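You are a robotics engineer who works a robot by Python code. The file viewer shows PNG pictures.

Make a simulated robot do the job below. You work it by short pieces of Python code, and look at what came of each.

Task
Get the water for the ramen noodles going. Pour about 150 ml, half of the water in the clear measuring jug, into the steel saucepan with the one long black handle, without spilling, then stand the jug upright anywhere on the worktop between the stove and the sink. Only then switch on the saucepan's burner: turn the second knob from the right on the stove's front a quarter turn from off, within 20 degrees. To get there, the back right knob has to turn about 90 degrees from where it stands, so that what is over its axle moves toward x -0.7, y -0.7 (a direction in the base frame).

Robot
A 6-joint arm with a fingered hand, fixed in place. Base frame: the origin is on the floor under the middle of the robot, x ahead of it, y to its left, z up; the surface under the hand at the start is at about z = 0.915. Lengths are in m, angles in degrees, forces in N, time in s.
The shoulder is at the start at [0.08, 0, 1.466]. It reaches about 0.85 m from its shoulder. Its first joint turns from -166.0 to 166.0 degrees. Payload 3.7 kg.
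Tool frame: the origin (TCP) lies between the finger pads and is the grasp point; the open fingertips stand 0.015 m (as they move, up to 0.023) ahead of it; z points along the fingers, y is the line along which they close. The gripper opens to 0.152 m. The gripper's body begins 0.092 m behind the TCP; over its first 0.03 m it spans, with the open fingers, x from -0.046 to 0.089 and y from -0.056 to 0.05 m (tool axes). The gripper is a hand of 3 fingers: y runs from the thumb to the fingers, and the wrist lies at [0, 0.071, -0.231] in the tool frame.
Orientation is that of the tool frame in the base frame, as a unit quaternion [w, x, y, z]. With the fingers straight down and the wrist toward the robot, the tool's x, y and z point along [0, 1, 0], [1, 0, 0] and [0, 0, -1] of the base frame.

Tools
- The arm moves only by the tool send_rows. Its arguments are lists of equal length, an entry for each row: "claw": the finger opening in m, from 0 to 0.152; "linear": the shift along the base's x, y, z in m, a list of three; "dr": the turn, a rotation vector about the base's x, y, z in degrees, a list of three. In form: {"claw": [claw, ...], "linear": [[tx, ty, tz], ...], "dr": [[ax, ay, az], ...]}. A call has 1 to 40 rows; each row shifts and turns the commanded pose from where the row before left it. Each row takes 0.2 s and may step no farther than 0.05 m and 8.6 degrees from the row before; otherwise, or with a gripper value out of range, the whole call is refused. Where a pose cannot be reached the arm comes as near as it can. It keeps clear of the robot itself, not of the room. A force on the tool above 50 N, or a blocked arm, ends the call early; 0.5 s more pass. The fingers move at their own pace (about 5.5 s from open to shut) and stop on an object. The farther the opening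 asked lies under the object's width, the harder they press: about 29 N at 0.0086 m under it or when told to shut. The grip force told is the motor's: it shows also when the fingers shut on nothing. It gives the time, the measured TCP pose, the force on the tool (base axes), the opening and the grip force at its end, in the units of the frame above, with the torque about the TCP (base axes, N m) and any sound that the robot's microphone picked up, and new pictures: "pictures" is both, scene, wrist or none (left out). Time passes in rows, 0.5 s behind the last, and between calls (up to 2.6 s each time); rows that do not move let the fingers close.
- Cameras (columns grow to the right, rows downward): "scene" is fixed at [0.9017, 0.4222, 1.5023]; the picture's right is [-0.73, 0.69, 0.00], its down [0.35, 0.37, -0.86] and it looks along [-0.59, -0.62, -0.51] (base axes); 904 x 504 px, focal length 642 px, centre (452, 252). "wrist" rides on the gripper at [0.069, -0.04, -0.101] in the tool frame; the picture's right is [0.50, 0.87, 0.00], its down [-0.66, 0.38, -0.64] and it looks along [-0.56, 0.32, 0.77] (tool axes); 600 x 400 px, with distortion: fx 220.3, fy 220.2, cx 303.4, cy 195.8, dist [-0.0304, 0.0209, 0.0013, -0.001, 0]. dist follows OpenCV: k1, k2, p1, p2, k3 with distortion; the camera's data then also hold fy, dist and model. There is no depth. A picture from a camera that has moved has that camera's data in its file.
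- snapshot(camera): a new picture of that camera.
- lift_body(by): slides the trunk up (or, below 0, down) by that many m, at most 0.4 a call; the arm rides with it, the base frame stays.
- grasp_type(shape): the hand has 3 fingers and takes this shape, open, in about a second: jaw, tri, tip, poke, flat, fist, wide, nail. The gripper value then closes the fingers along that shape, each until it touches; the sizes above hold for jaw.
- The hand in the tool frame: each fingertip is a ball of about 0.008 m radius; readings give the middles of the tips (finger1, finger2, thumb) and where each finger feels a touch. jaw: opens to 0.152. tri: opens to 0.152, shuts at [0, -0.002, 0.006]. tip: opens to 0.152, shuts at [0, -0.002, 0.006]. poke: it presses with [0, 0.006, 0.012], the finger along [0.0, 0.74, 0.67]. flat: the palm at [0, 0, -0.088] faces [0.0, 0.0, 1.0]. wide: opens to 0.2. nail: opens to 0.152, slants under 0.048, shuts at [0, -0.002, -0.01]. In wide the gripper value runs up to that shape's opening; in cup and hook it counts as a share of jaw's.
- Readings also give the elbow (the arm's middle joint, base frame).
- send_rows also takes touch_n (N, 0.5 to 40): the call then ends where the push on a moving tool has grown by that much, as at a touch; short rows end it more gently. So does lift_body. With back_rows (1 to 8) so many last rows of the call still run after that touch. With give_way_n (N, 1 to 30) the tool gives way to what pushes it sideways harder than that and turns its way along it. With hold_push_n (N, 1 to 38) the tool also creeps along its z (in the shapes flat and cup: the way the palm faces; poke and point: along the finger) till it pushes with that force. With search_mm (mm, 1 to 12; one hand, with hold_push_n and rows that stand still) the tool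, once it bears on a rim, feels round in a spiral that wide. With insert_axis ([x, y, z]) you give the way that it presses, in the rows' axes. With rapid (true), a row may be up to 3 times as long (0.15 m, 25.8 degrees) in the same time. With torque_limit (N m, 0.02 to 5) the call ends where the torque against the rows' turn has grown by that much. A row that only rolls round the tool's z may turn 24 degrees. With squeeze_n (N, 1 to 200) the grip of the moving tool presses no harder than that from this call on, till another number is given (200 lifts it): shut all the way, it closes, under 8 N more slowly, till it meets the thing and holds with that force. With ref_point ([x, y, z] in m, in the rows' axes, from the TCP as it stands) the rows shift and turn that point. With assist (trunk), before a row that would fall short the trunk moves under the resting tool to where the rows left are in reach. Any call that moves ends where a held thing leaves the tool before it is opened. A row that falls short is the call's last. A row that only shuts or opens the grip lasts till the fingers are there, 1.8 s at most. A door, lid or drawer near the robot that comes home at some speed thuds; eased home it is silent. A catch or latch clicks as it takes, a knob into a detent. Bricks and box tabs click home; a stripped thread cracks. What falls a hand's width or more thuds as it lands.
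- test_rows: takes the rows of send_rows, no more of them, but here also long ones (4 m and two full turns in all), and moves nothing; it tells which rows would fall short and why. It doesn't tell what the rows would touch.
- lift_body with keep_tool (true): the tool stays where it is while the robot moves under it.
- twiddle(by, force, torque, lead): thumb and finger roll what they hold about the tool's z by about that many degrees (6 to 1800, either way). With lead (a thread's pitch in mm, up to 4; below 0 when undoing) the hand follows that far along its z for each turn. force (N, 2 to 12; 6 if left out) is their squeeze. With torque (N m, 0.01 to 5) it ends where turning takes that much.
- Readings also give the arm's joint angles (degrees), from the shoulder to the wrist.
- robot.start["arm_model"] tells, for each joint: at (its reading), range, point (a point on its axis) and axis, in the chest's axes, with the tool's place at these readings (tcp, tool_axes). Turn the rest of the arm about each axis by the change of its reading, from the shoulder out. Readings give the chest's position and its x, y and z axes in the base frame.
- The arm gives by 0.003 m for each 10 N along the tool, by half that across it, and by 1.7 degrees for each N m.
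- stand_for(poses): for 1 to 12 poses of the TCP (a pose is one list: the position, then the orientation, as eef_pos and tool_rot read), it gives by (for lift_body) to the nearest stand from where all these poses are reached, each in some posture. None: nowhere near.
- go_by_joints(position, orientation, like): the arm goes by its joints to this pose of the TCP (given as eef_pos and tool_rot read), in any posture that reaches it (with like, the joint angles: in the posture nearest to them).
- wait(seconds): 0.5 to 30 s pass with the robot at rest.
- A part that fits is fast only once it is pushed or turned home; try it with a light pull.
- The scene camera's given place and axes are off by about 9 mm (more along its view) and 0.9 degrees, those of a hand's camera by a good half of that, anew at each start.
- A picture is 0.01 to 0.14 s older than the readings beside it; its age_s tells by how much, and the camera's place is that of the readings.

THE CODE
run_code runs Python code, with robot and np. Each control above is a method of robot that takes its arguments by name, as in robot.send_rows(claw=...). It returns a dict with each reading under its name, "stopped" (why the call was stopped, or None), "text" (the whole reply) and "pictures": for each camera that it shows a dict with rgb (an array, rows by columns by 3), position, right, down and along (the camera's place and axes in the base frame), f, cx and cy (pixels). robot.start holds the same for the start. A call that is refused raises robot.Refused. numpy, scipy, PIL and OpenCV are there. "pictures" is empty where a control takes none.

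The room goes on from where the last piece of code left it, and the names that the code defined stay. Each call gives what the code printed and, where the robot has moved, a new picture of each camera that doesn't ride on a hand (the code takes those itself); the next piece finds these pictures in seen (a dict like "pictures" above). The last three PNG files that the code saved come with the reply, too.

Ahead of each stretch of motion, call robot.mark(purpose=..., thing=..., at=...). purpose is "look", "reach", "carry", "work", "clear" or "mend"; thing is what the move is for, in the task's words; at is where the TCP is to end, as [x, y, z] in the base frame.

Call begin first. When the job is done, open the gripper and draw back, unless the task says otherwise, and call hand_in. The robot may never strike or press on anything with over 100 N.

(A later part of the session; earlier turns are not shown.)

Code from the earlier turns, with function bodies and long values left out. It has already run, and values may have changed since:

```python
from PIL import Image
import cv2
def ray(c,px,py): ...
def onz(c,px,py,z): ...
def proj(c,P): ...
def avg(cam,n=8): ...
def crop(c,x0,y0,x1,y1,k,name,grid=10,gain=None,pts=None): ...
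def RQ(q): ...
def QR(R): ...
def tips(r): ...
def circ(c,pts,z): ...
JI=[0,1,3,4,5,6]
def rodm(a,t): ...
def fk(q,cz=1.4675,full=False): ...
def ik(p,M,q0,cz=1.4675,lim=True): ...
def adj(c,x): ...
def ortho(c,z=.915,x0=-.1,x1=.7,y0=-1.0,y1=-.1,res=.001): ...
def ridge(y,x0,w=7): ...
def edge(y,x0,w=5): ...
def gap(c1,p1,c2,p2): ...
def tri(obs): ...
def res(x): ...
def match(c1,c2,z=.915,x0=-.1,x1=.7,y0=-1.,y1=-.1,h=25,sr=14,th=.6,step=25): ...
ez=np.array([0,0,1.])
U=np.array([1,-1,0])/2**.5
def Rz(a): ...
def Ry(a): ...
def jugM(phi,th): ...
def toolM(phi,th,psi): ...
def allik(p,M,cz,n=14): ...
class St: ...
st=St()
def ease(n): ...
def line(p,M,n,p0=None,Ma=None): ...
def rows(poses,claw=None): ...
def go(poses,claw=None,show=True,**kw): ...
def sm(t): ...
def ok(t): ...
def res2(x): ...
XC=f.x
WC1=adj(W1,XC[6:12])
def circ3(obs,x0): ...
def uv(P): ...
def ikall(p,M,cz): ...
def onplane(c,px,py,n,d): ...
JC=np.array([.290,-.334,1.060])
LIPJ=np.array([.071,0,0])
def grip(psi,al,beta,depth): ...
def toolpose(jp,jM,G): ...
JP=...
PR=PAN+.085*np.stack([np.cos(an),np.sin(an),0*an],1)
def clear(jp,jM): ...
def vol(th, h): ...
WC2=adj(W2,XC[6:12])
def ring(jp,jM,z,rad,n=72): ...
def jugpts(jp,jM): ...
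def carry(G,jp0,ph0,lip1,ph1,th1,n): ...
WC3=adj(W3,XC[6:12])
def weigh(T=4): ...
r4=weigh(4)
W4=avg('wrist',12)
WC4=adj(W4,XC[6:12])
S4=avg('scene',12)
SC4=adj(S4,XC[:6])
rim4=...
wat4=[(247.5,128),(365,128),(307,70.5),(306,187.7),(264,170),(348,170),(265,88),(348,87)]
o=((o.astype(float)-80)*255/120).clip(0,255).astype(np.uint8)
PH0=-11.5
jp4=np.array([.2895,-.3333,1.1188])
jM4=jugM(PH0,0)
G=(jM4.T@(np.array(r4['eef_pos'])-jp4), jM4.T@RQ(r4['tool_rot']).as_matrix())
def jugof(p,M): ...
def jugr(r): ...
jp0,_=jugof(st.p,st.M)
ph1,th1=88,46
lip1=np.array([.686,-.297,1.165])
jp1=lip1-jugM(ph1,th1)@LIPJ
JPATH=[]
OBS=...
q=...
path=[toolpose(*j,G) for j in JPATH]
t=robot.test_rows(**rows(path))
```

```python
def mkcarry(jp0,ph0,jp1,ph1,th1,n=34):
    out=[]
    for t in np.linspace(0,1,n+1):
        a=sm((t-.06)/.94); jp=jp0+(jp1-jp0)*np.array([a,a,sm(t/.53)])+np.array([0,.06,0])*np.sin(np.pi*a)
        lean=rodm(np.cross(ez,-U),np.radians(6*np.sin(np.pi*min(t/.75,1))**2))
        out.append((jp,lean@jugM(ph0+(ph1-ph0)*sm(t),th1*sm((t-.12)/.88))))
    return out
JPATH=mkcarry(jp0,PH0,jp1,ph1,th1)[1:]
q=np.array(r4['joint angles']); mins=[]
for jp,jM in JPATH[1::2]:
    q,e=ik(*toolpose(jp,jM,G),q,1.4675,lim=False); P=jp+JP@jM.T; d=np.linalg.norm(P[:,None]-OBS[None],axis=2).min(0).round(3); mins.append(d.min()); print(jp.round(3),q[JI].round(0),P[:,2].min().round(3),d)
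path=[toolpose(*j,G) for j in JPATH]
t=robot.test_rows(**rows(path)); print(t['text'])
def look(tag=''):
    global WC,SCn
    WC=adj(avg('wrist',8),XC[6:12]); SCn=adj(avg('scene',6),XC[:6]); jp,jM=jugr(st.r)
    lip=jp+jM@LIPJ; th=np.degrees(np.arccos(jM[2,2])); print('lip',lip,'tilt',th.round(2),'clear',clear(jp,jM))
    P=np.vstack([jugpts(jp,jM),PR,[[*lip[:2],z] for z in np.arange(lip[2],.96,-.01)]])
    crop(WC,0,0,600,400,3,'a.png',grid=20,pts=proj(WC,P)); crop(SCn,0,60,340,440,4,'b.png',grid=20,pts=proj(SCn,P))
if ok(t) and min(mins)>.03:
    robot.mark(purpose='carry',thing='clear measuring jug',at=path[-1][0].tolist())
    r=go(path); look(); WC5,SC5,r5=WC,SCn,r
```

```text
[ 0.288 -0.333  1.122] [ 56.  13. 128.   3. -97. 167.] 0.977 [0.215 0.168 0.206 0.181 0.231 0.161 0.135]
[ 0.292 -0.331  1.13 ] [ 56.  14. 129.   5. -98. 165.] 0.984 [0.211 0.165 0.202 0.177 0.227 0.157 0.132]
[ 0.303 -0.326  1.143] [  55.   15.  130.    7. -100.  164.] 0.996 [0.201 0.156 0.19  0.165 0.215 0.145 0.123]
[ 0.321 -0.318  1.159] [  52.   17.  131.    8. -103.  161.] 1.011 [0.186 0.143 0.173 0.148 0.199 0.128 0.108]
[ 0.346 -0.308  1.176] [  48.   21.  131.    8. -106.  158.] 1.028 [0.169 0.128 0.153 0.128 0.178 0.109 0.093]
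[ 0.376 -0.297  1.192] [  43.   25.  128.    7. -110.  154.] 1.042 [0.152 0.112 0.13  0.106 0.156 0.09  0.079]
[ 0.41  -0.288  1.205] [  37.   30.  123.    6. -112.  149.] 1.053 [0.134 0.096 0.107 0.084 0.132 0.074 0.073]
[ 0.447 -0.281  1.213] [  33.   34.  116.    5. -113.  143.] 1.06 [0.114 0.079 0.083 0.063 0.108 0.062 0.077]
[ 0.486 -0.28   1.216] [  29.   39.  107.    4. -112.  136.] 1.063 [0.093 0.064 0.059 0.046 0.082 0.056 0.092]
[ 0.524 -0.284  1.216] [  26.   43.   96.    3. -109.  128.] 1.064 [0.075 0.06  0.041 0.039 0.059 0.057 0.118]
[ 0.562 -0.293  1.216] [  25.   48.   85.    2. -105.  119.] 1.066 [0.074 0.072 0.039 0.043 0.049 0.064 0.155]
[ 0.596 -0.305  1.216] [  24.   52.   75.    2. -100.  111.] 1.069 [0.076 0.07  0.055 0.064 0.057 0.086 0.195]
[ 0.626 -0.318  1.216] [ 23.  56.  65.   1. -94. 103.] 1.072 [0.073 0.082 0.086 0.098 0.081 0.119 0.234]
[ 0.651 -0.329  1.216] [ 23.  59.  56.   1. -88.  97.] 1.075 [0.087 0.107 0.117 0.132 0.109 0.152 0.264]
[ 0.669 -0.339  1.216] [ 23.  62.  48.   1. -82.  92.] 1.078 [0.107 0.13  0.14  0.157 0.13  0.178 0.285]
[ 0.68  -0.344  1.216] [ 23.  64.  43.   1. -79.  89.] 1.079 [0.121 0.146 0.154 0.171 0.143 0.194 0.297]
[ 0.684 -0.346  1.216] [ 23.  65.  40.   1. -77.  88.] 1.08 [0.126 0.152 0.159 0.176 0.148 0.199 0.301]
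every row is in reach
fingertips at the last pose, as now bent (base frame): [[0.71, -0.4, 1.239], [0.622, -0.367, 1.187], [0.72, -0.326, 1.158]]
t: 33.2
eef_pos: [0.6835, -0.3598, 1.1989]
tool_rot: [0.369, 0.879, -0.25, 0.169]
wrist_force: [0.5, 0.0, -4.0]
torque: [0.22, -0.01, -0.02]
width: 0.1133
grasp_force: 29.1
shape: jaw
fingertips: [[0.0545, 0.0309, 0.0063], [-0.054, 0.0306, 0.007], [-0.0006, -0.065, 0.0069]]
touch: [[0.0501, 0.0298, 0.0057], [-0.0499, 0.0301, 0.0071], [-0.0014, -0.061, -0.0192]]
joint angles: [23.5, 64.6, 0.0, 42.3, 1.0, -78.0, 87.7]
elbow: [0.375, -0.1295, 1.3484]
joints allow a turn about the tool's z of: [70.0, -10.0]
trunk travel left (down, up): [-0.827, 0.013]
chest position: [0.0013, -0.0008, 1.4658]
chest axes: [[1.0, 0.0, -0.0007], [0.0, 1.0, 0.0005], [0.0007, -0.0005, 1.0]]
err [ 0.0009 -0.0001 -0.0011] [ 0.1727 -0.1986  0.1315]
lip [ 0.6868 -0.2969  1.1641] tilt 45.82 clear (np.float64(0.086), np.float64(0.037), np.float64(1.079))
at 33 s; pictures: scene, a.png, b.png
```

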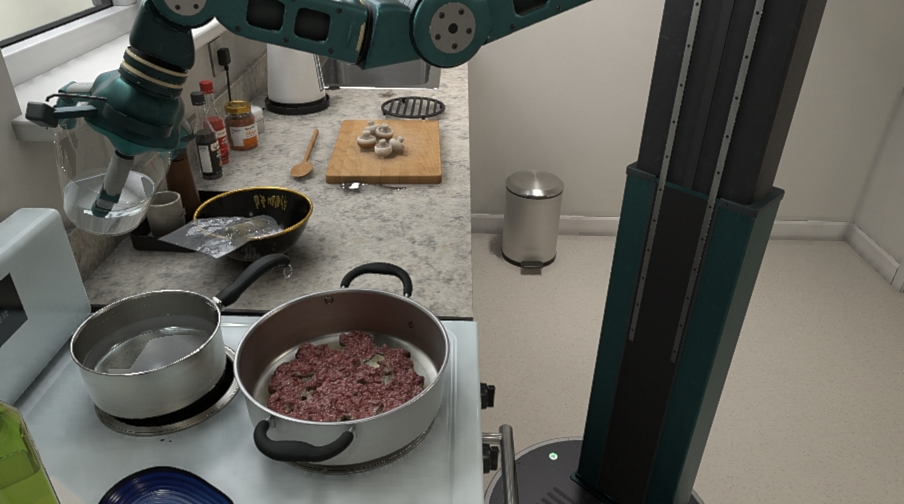

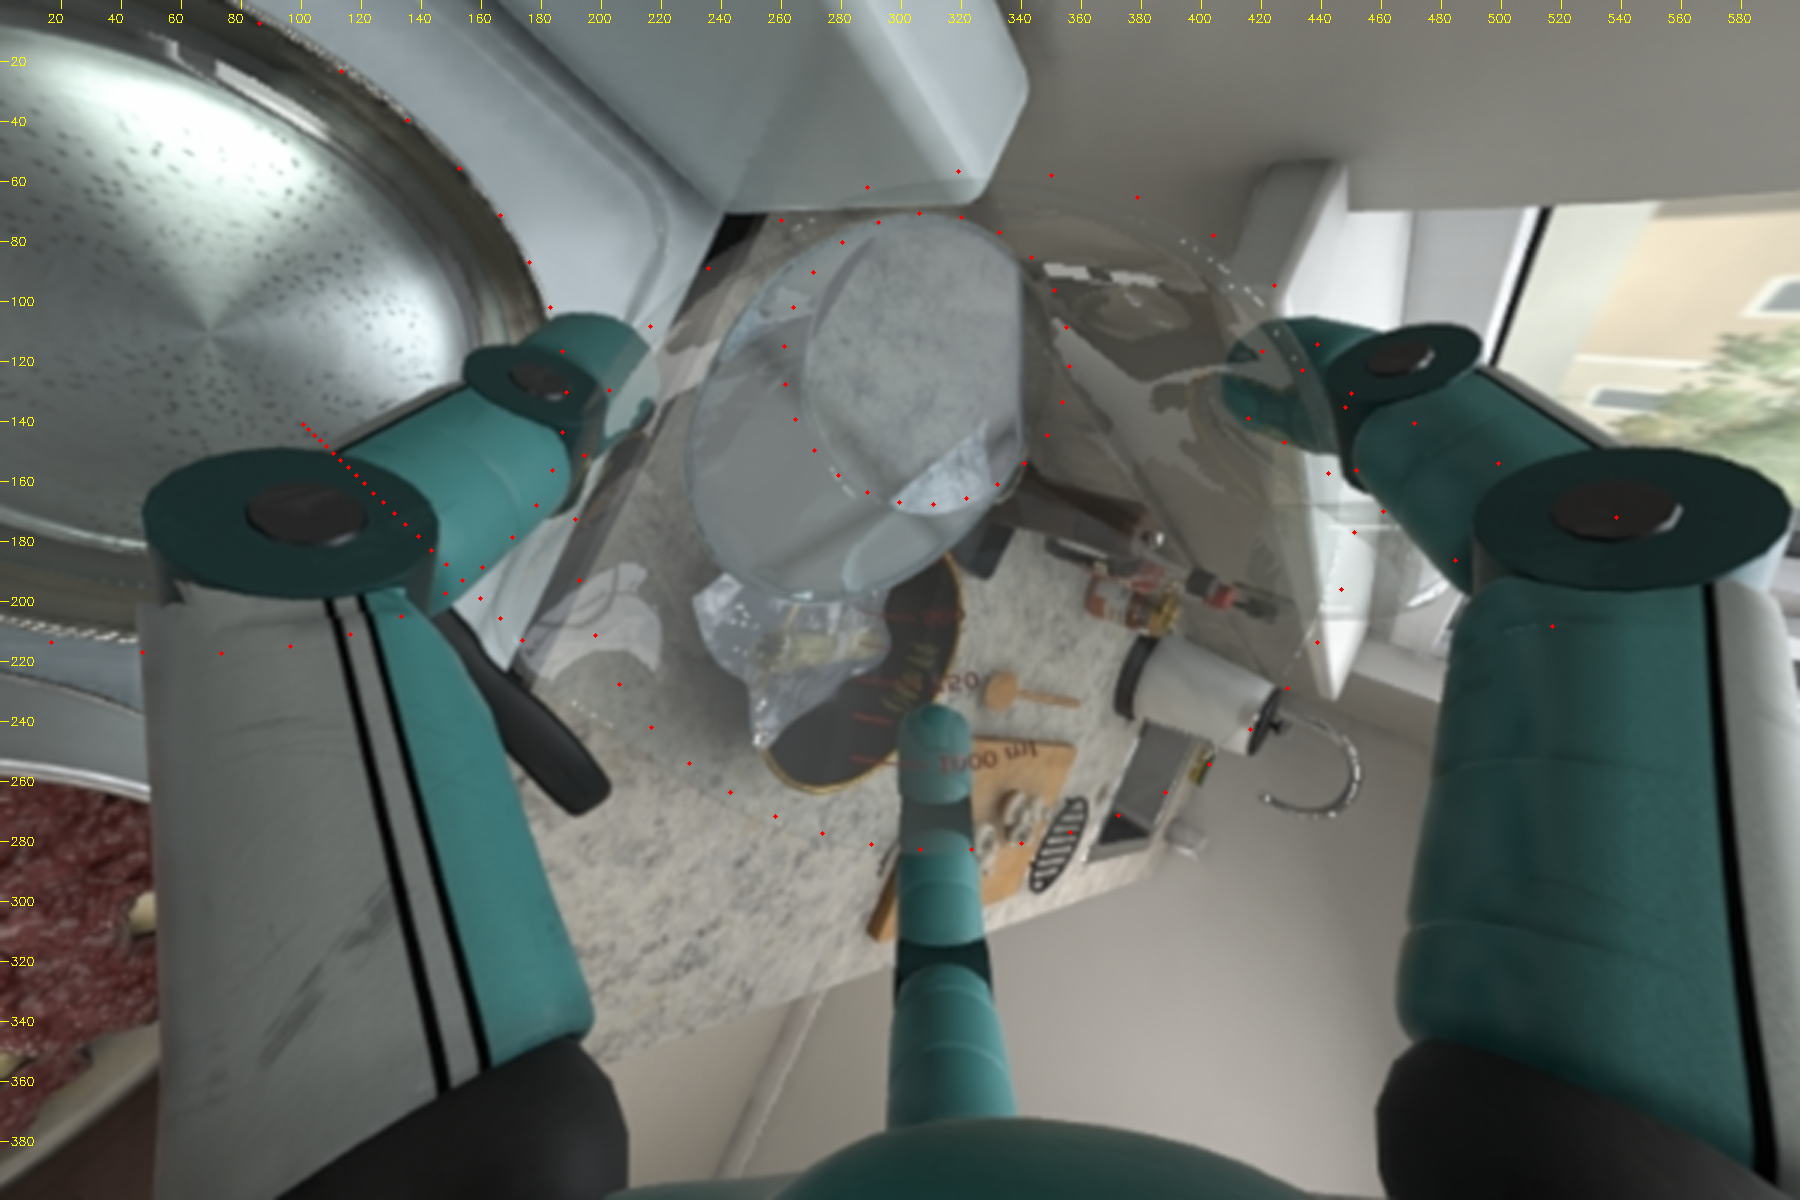

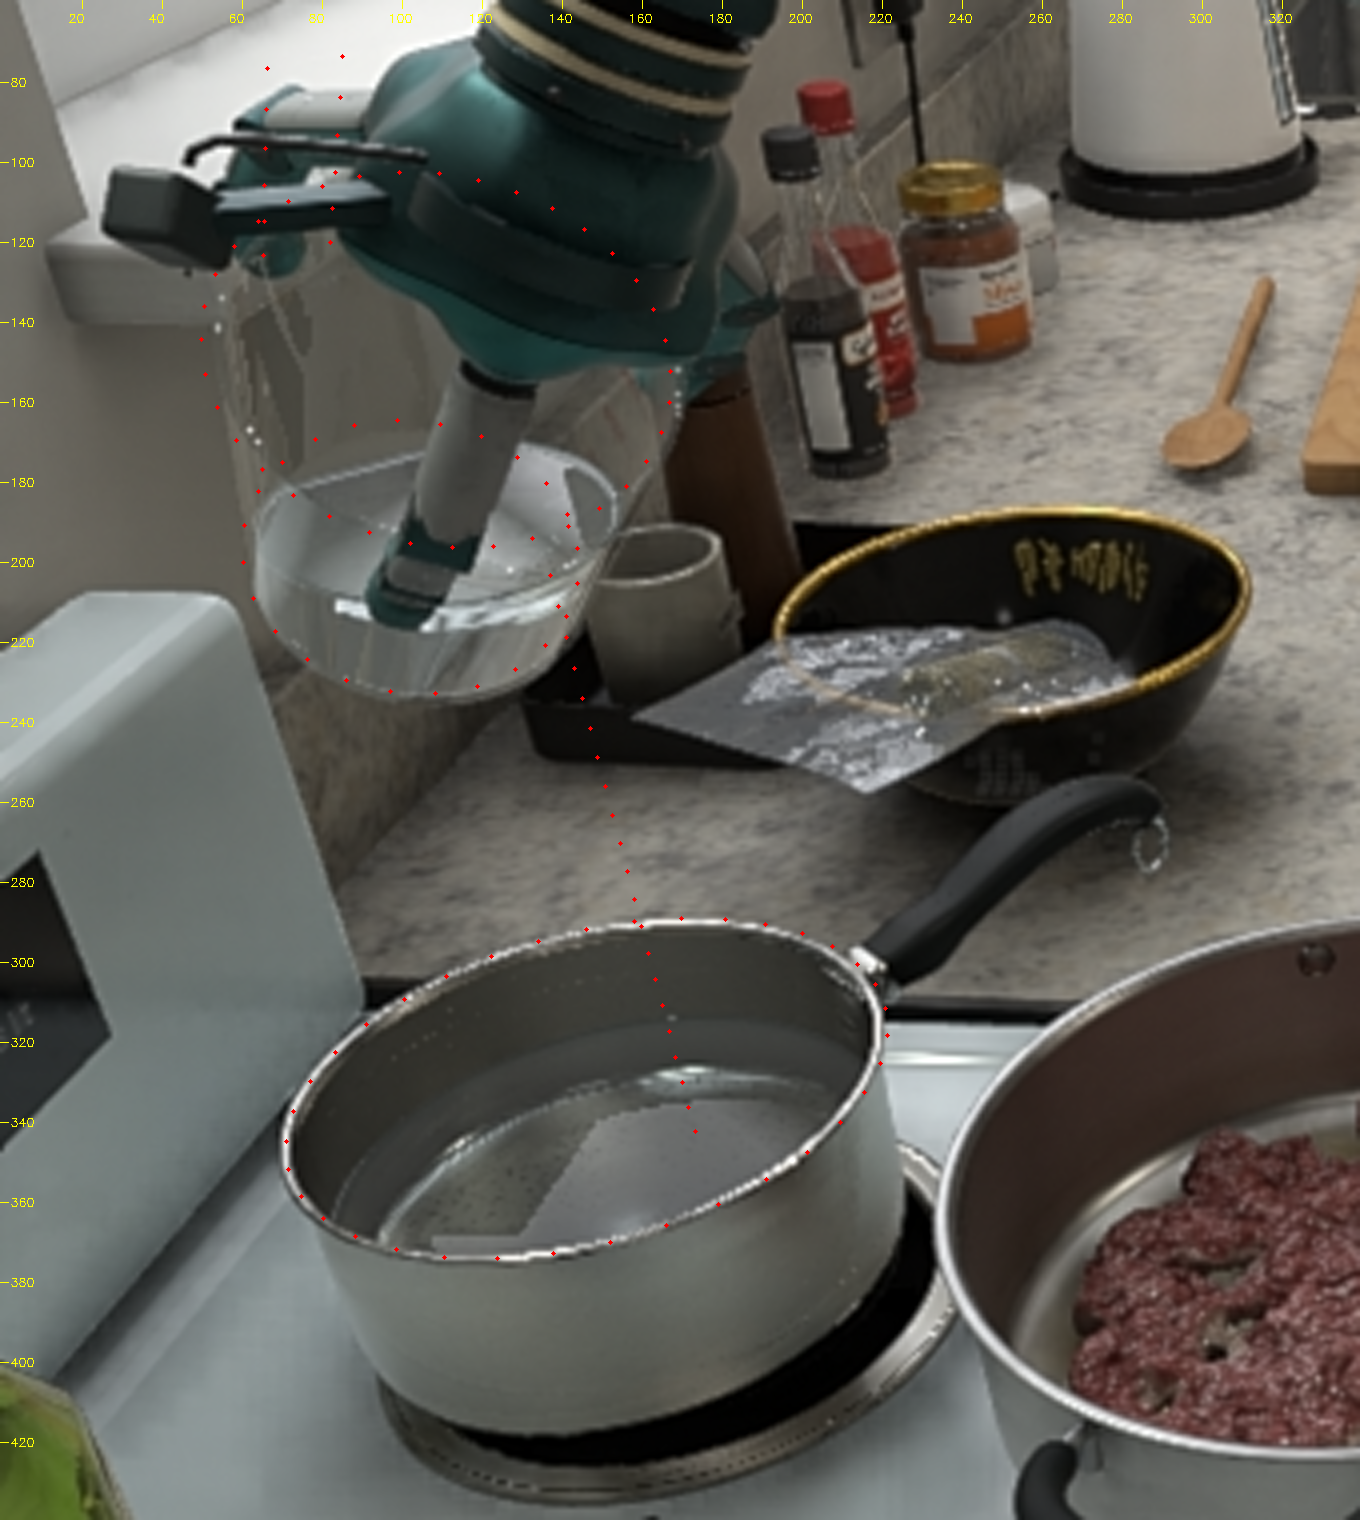

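```python
for n,obs in [('sheet c1',[(WC5,(231,200)),(SC5,(158,239))]),('sheet c2',[(WC5,(252,248)),(SC5,(216,258))]),('panel corner',[(WC5,(242,70)),(SC5,(91,312))]),('panel top',[(WC5,(325,67)),(SC5,(57,211))])]:
    P=tri(obs); print(n,P,uv(P),gap(*obs[0],*obs[1]))
print('pan bottom centre',onz(WC5,70,110,.932))
for dz in (.075,.085):
    print(dz,clear(jp1-[0,0,dz],jugM(88,46)))
    q=np.array(r5['joint angles'])
    for th,z in [(54,1.07),(58,1.06),(62,1.054),(66,1.05),(73,1.045)]:
        jM=jugM(88,th); jp=np.array([.688,-.300,z])-jM@LIPJ
        q,e=ik(*toolpose(jp,jM,G),q,1.4658-dz,lim=False); print('  ',th,q[JI].round(0),round(e,1),np.array(clear(jp,jM)))
def waterpts(jp,jM,ml):
    th=np.degrees(np.arccos(jM[2,2]))
    from scipy.optimize import brentq
    h=brentq(lambda h:vol(th,h)-ml,-.2,.1); up=jM[2]; out=[]
    for a in np.radians(np.arange(0,360,8)):
        e=np.array([np.cos(a),np.sin(a),0]); k=(.0572-.0505)/.102
        z=(h-.0572*(e@up))/(k*(e@up)+up[2])
        if -.1415<z<0: out.append(e*(.0572+k*z)+[0,0,z])
    u2=up[:2]/np.linalg.norm(up[:2]); d=(h+.1415*up[2])/np.linalg.norm(up[:2])
    if abs(d)<.048:
        for s_ in np.linspace(-1,1,9): out.append([*(u2*d+s_*np.sqrt(.048**2-d*d)*np.array([-u2[1],u2[0]])),-.1415])
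    return jp+np.array(out)@jM.T
crop(WC5,150,40,400,260,5,'a.png',pts=proj(WC5,waterpts(*jugr(r5),300)))
```

```text
sheet c1 [ 0.6462 -0.3531  1.0906] [0.7066 0.2072 1.0906] -0.026666861295736838
sheet c2 [ 0.5661 -0.3617  1.0516] [0.656  0.1446 1.0516] -0.06957798237302515
panel corner [ 0.7281 -0.5124  0.9184] [0.8771 0.1525 0.9184] 0.0020227581949540433
panel top [ 0.7279 -0.5141  1.0871] [0.8782 0.1512 1.0871] 0.0016831235151140093
pan bottom centre [ 0.7155 -0.2908  0.932 ]
0.075 (np.float64(0.029), np.float64(0.026), np.float64(1.005))
   54 [ 21.  61.  43.  -7. -73.  89.] 0.0 [0.029 0.021 1.003]
   58 [ 19.  59.  44. -12. -71.  90.] 0.0 [0.027 0.021 1.002]
   62 [ 18.  57.  45. -16. -69.  91.] 0.0 [0.028 0.021 1.005]
   66 [ 16.  56.  45. -21. -67.  92.] 0.0 [0.03  0.022 1.011]
   73 [ 14.  54.  44. -29. -63.  95.] 0.0 [0.035 0.025 1.024]
0.085 (np.float64(0.022), np.float64(0.026), np.float64(0.995))
   54 [ 21.  62.  44.  -7. -75.  89.] 0.0 [0.029 0.021 1.003]
   58 [ 19.  60.  45. -12. -72.  89.] 0.0 [0.027 0.021 1.002]
   62 [ 18.  58.  46. -16. -70.  90.] 0.0 [0.028 0.021 1.005]
   66 [ 16.  56.  47. -20. -69.  91.] 0.0 [0.03  0.022 1.011]
   73 [ 14.  54.  46. -29. -65.  94.] 0.0 [0.035 0.025 1.024]
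at 33 s; pictures: a.png
```

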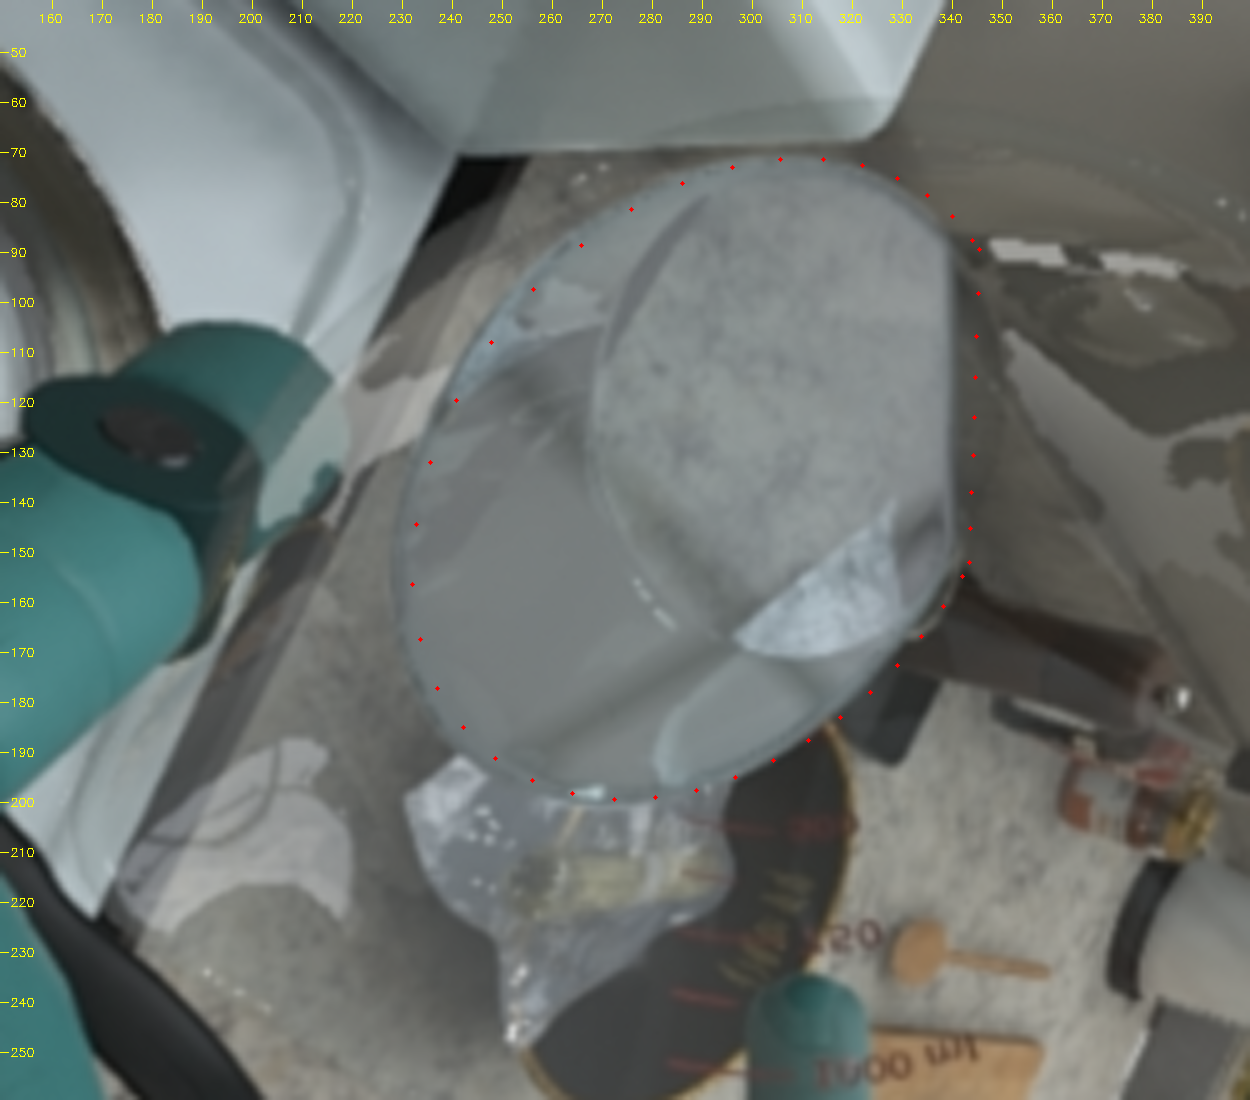

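```python
for n,obs in [('c1',[(WC5,(231,200)),(WC1,(229,250))]),('c2',[(WC5,(252,248)),(WC1,(231,199))]),('noodle',[(WC5,(252,216)),(WC1,(215,243))]),('c3',[(WC5,(243,191)),(WC1,(190,252))]),('c1b',[(WC5,(231,200)),(WC2,(25,143))]),('s1',[(SC5,(158,239)),(WC1,(229,250))]),('s2',[(SC5,(216,258)),(WC1,(231,199))]),('s3',[(SC5,(216,258)),(WC5,(231,200))])]:
    P=tri(obs); print(n,P,uv(P),round(gap(*obs[0],*obs[1]),4))
for z in (.98,1.0,1.02,1.04):
    print(z,[onz(WC5,*q,z)[:2] for q in [(231,200),(243,191),(252,248)]],[onz(SC5,*q,z)[:2] for q in [(158,239),(216,258)]],[onz(WC1,*q,z)[:2] for q in [(229,250),(185,252),(231,199)]])
jM=jugM(88,58); jp=np.array([.688,-.300,1.06])-jM@LIPJ
crop(WC1,120,170,340,340,6,'a.png',pts=proj(WC1,jugpts(jp,jM)))
crop(WC5,120,40,400,290,5,'b.png',pts=proj(WC5,jugpts(jp,jM)))
```

```text
c1 [ 0.5724 -0.394   1.0011] [0.6834 0.1261 1.0011] -0.0004
c2 [ 0.4555 -0.4059  0.993 ] [0.6091 0.0351 0.993 ] -0.0029
noodle [ 0.5373 -0.4143  1.0157] [0.6729 0.0869 1.0157] 0.0034
c3 [ 0.5757 -0.4366  1.0074] [0.7158 0.0984 1.0074] 0.0417
c1b [ 0.5719 -0.3928  1.0004] [0.6821 0.1266 1.0004] -0.0033
s1 [ 0.6149 -0.4156  1.0115] [0.7286 0.1409 1.0115] -0.0762
s2 [ 0.5331 -0.4321  0.9483] [0.6825 0.0715 0.9483] -0.0627
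s3 [ 0.5723 -0.3942  1.0013] [0.6834 0.126  1.0013] 0.0003
0.98 [array([ 0.5588, -0.4031]), array([ 0.5631, -0.427 ]), array([ 0.4416, -0.4133])] [array([ 0.5982, -0.5465]), array([ 0.5583, -0.4294])] [array([ 0.6036, -0.3961]), array([ 0.6379, -0.4791]), array([ 0.4674, -0.4064])]
1.0 [array([ 0.5717, -0.3947]), array([ 0.5757, -0.417 ]), array([ 0.4626, -0.4043])] [array([ 0.6097, -0.5089]), array([ 0.5713, -0.3964])] [array([ 0.5739, -0.3939]), array([ 0.6056, -0.4705]), array([ 0.4482, -0.4034])]
1.02 [array([ 0.5846, -0.3863]), array([ 0.5884, -0.407 ]), array([ 0.4836, -0.3952])] [array([ 0.6211, -0.4713]), array([ 0.5843, -0.3634])] [array([ 0.5442, -0.3918]), array([ 0.5733, -0.462 ]), array([ 0.4289, -0.4004])]
1.04 [array([ 0.5976, -0.378 ]), array([ 0.601, -0.397]), array([ 0.5046, -0.3861])] [array([ 0.6325, -0.4338]), array([ 0.5973, -0.3304])] [array([ 0.5145, -0.3896]), array([ 0.541 , -0.4535]), array([ 0.4097, -0.3975])]
at 33 s; pictures: a.png, b.png
```

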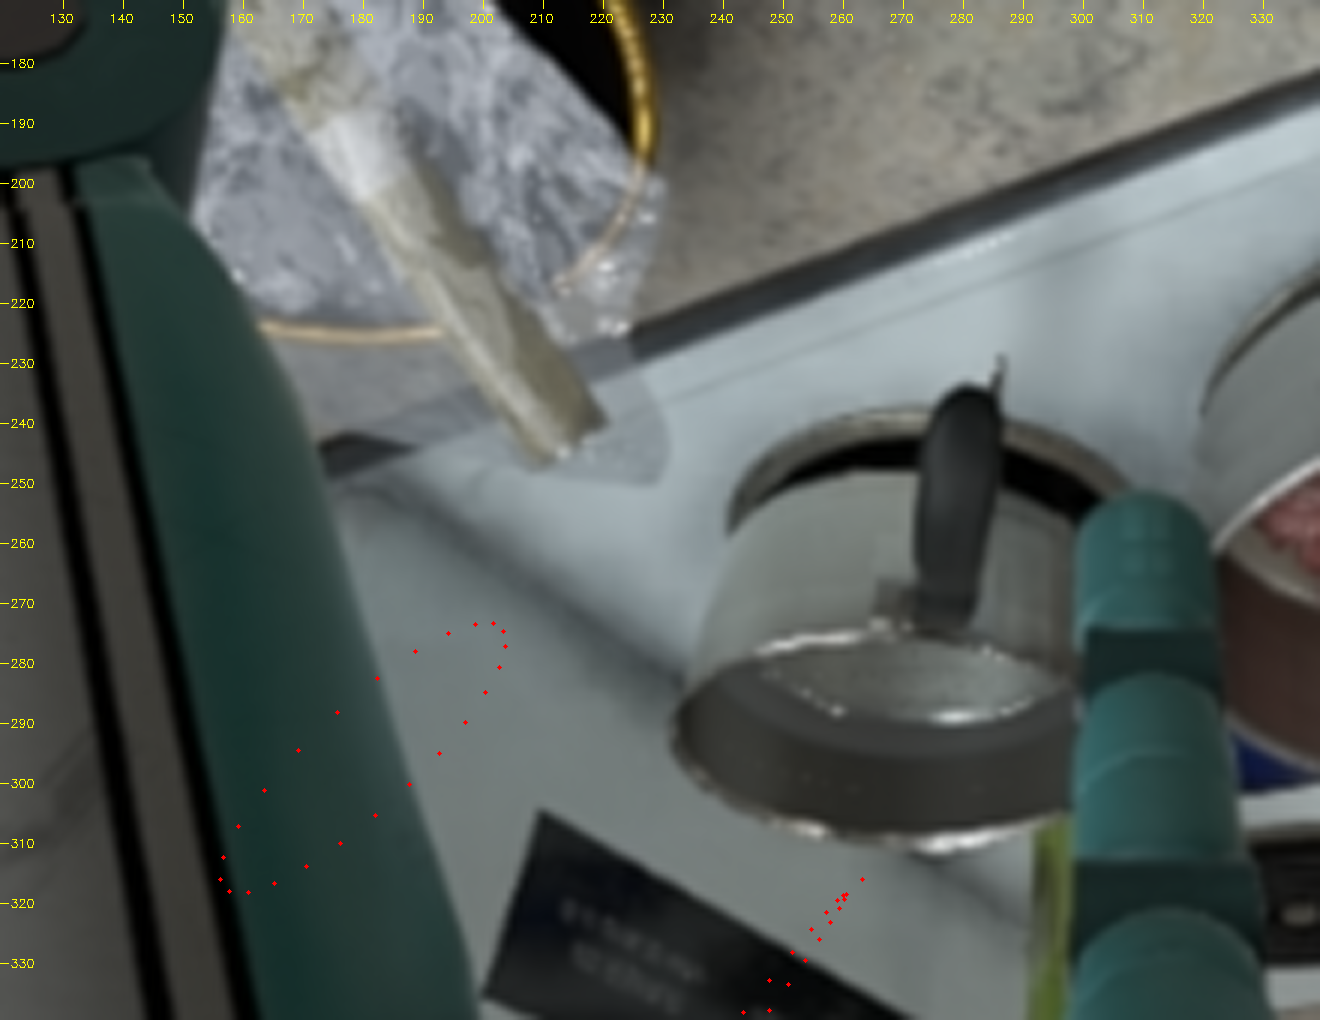

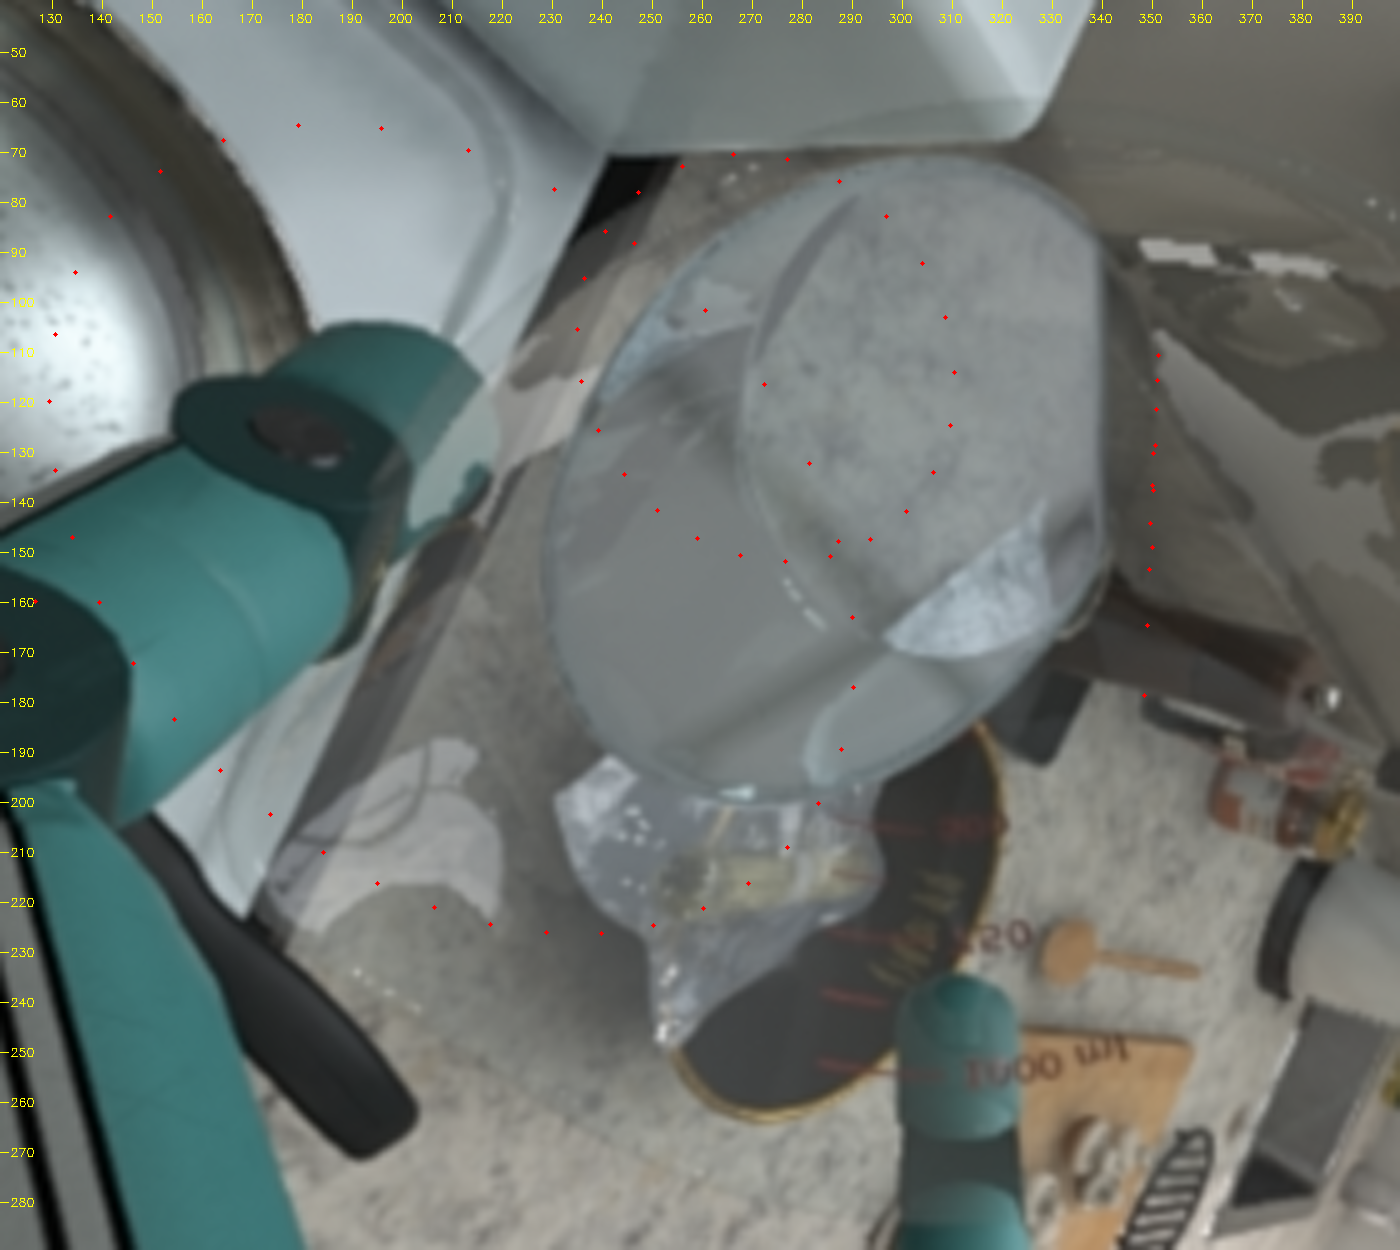

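```python
robot.mark(purpose='carry',thing='clear measuring jug',at=(st.p-[0,0,.075]).tolist())
r=robot.lift_body(by=-.075); print(r['text']); st.p=st.p-[0,0,.075]; st.r=r
r6=weigh(5); look(); WC6=WC
crop(WC,150,40,400,290,5,'a.png',pts=proj(WC,waterpts(*jugr(r6),300)))
```

```text
t: 34.9
eef_pos: [0.6825, -0.3601, 1.1243]
tool_rot: [0.369, 0.879, -0.25, 0.169]
wrist_force: [-0.4, -0.6, -4.1]
torque: [0.22, -0.04, 0.03]
width: 0.1133
grasp_force: 28.6
shape: jaw
fingertips: [[0.0545, 0.0309, 0.0063], [-0.054, 0.0306, 0.007], [-0.0006, -0.065, 0.0069]]
touch: [[0.05, 0.0287, 0.006], [-0.0501, 0.0298, 0.0072], [-0.0016, -0.0614, -0.0184]]
joint angles: [23.4, 64.9, 0.0, 41.9, 1.0, -77.9, 87.8]
elbow: [0.3762, -0.128, 1.278]
trunk travel left (down, up): [-0.752, 0.088]
chest position: [0.0009, -0.0015, 1.3913]
chest axes: [[1.0, 0.0, -0.0008], [0.0, 1.0, 0.0006], [0.0008, -0.0006, 1.0]]
t 39.9 mean [-0.02, 0.06, -4.49] tq [0.22, 0.0, -0.02] touch [[0.05, 0.029, 0.0059], [-0.0501, 0.0298, 0.0061], [-0.0014, -0.0603, -0.0181]] 
lip [ 0.6851 -0.2965  1.0891] tilt 45.82 clear (np.float64(0.028), np.float64(0.027), np.float64(1.004))
at 40 s; pictures: scene, b.png, a.png
```

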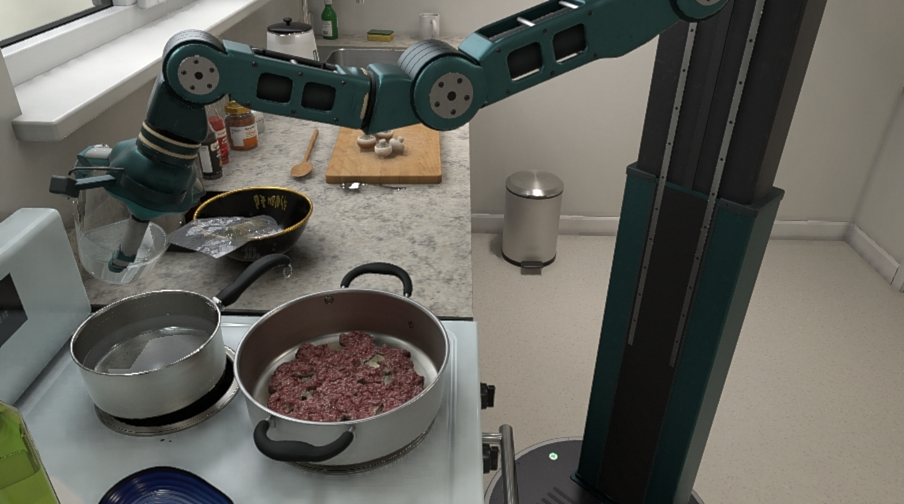

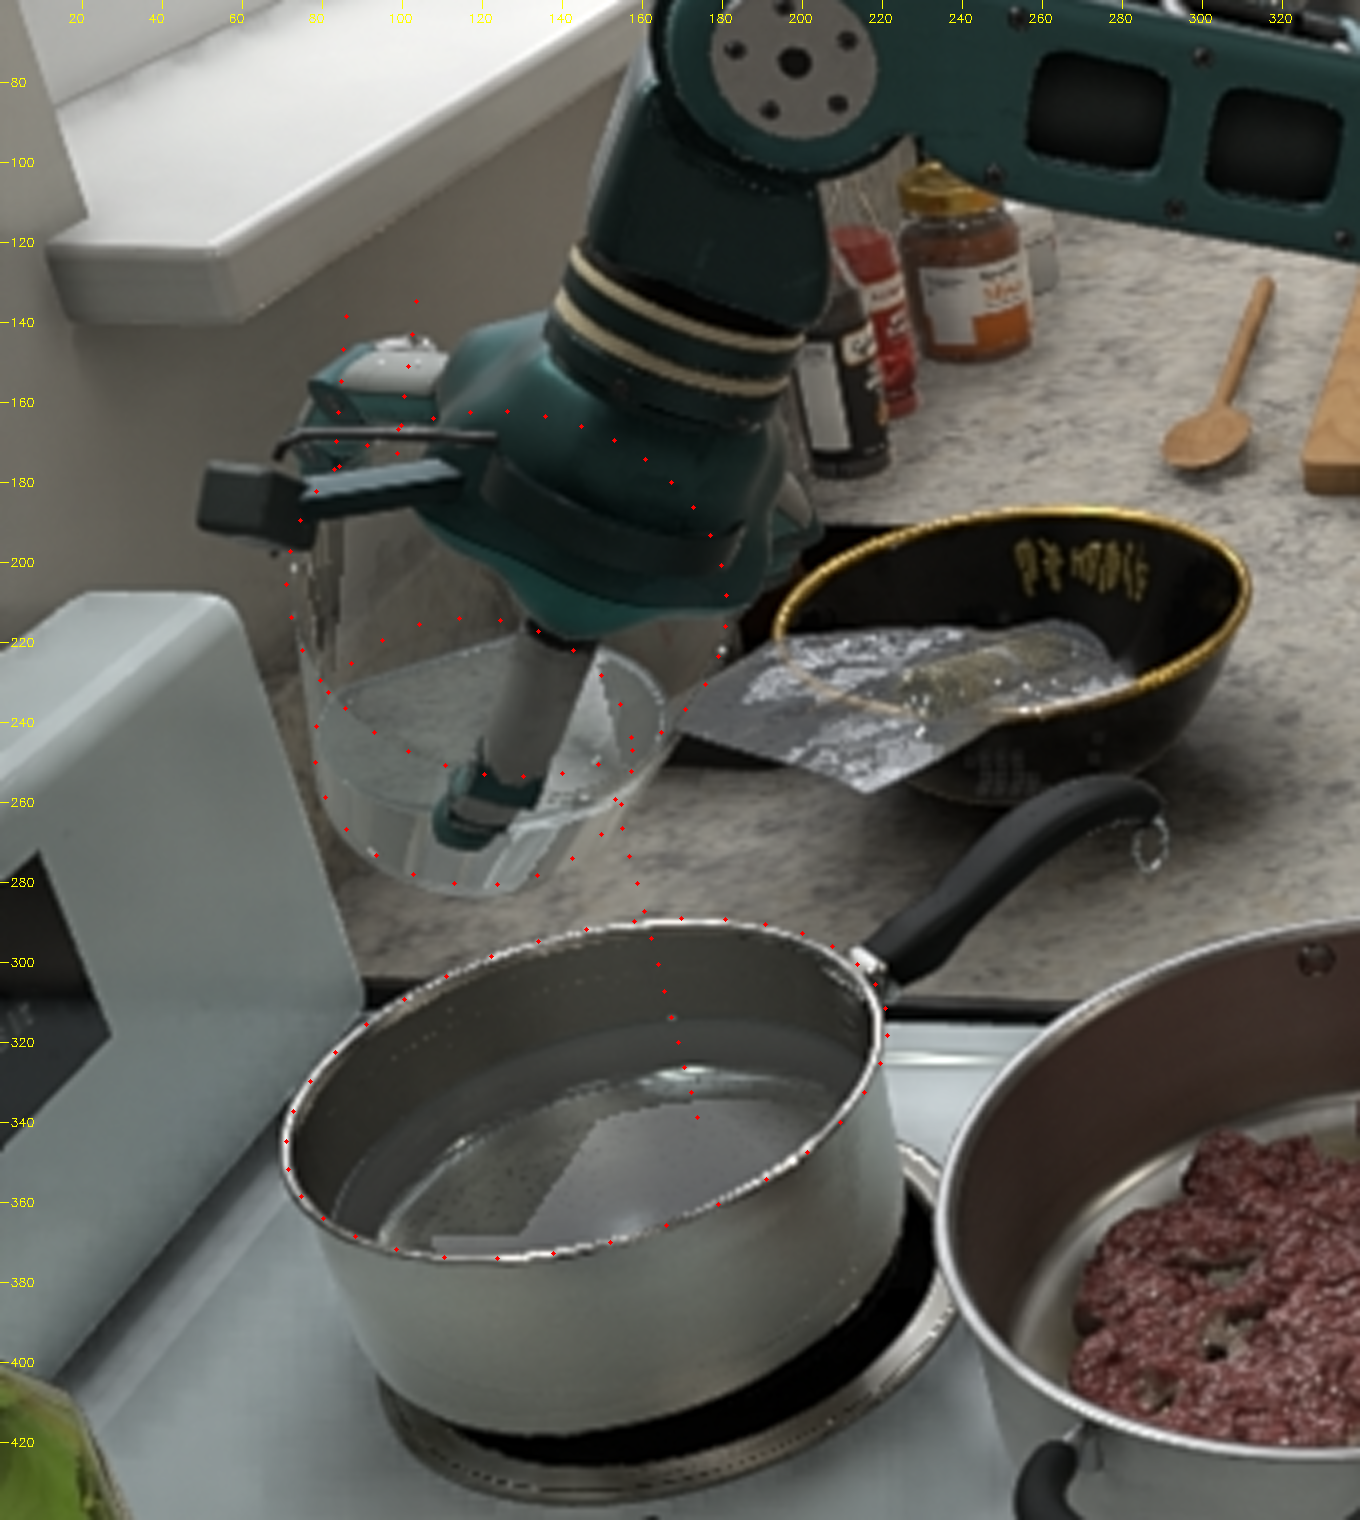

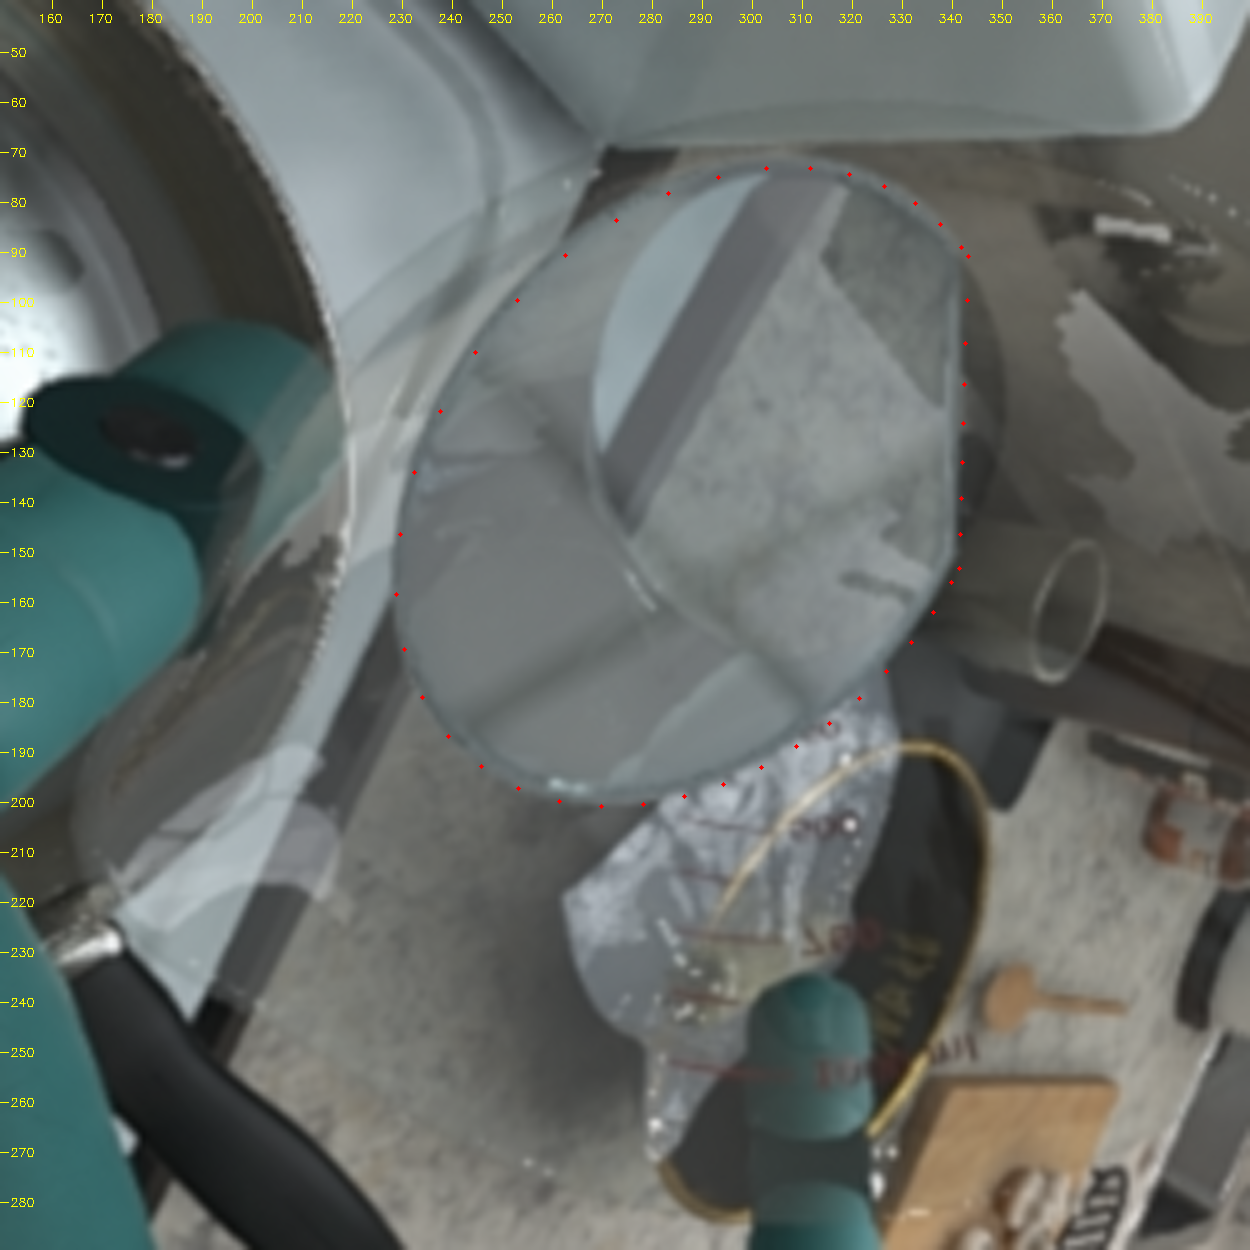

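```python
from scipy.interpolate import PchipInterpolator as PC
lipz=PC([46,54,58,62,66,73,80],[1.09,1.069,1.059,1.052,1.047,1.042,1.04])
def pourpose(th):
    a=sm((th-46)/12); lip=np.array([.686+.005*a,-.297-.005*a,float(lipz(th))]); jM=jugM(88,th); return toolpose(lip-jM@LIPJ,jM,G)
prof=PC([-.2,0,1.6,4.2,4.8,5],[46,46,56,63.8,64.5,64.5])
path=[pourpose(float(prof(t))) for t in np.arange(.2,4.81,.2)]
t=robot.test_rows(**rows(path)); print(t['text'])
if ok(t):
    robot.mark(purpose='work',thing='pour water from the clear measuring jug into the steel saucepan',at=path[-1][0].tolist())
    r=go(path,pictures='both'); TH=64.5
    crop(r['pictures']['scene'],40,170,280,420,5,'c.png',grid=20)
    r7=weigh(2); look()
    crop(WC,100,40,400,290,5,'a.png',pts=proj(WC,waterpts(*jugr(r7),300-(4.5+r7['mean force'][2])/.00981)))
```

```text
every row is in reach
fingertips at the last pose, as now bent (base frame): [[0.716, -0.377, 1.15], [0.627, -0.361, 1.091], [0.724, -0.332, 1.051]]
t: 45.2
eef_pos: [0.6872, -0.3505, 1.1011]
tool_rot: [0.508, 0.809, -0.22, 0.199]
wrist_force: [1.1, 0.0, -3.8]
torque: [0.18, -0.02, -0.02]
width: 0.1133
grasp_force: 29.0
shape: jaw
fingertips: [[0.0545, 0.0309, 0.0063], [-0.054, 0.0306, 0.007], [-0.0004, -0.0643, 0.007]]
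touch: [[0.0501, 0.0295, 0.0056], [-0.0497, 0.0301, 0.0071], [-0.0008, -0.0608, -0.0197]]
joint angles: [17.2, 57.3, 0.0, 42.5, -19.1, -66.0, 92.2]
elbow: [0.3718, -0.0897, 1.2393]
joints allow a turn about the tool's z of: [60.0, -20.0]
trunk travel left (down, up): [-0.752, 0.088]
chest position: [0.0008, -0.0014, 1.3914]
chest axes: [[1.0, 0.0, -0.0007], [0.0, 1.0, 0.0004], [0.0007, -0.0004, 1.0]]
err [-0.0009 -0.0001 -0.0006] [ 0.1827  0.0142 -0.253 ]
t 48.0 mean [0.09, -0.03, -4.14] tq [0.24, -0.02, 0.02] touch [[0.0498, 0.0289, 0.0057], [-0.0499, 0.0301, 0.0069], [-0.0009, -0.0602, -0.0189]] 
lip [ 0.69   -0.3021  1.0477] tilt 64.44 clear (np.float64(0.026), np.float64(0.019), np.float64(1.005))
at 50 s; pictures: scene, c.png, b.png, a.png
```

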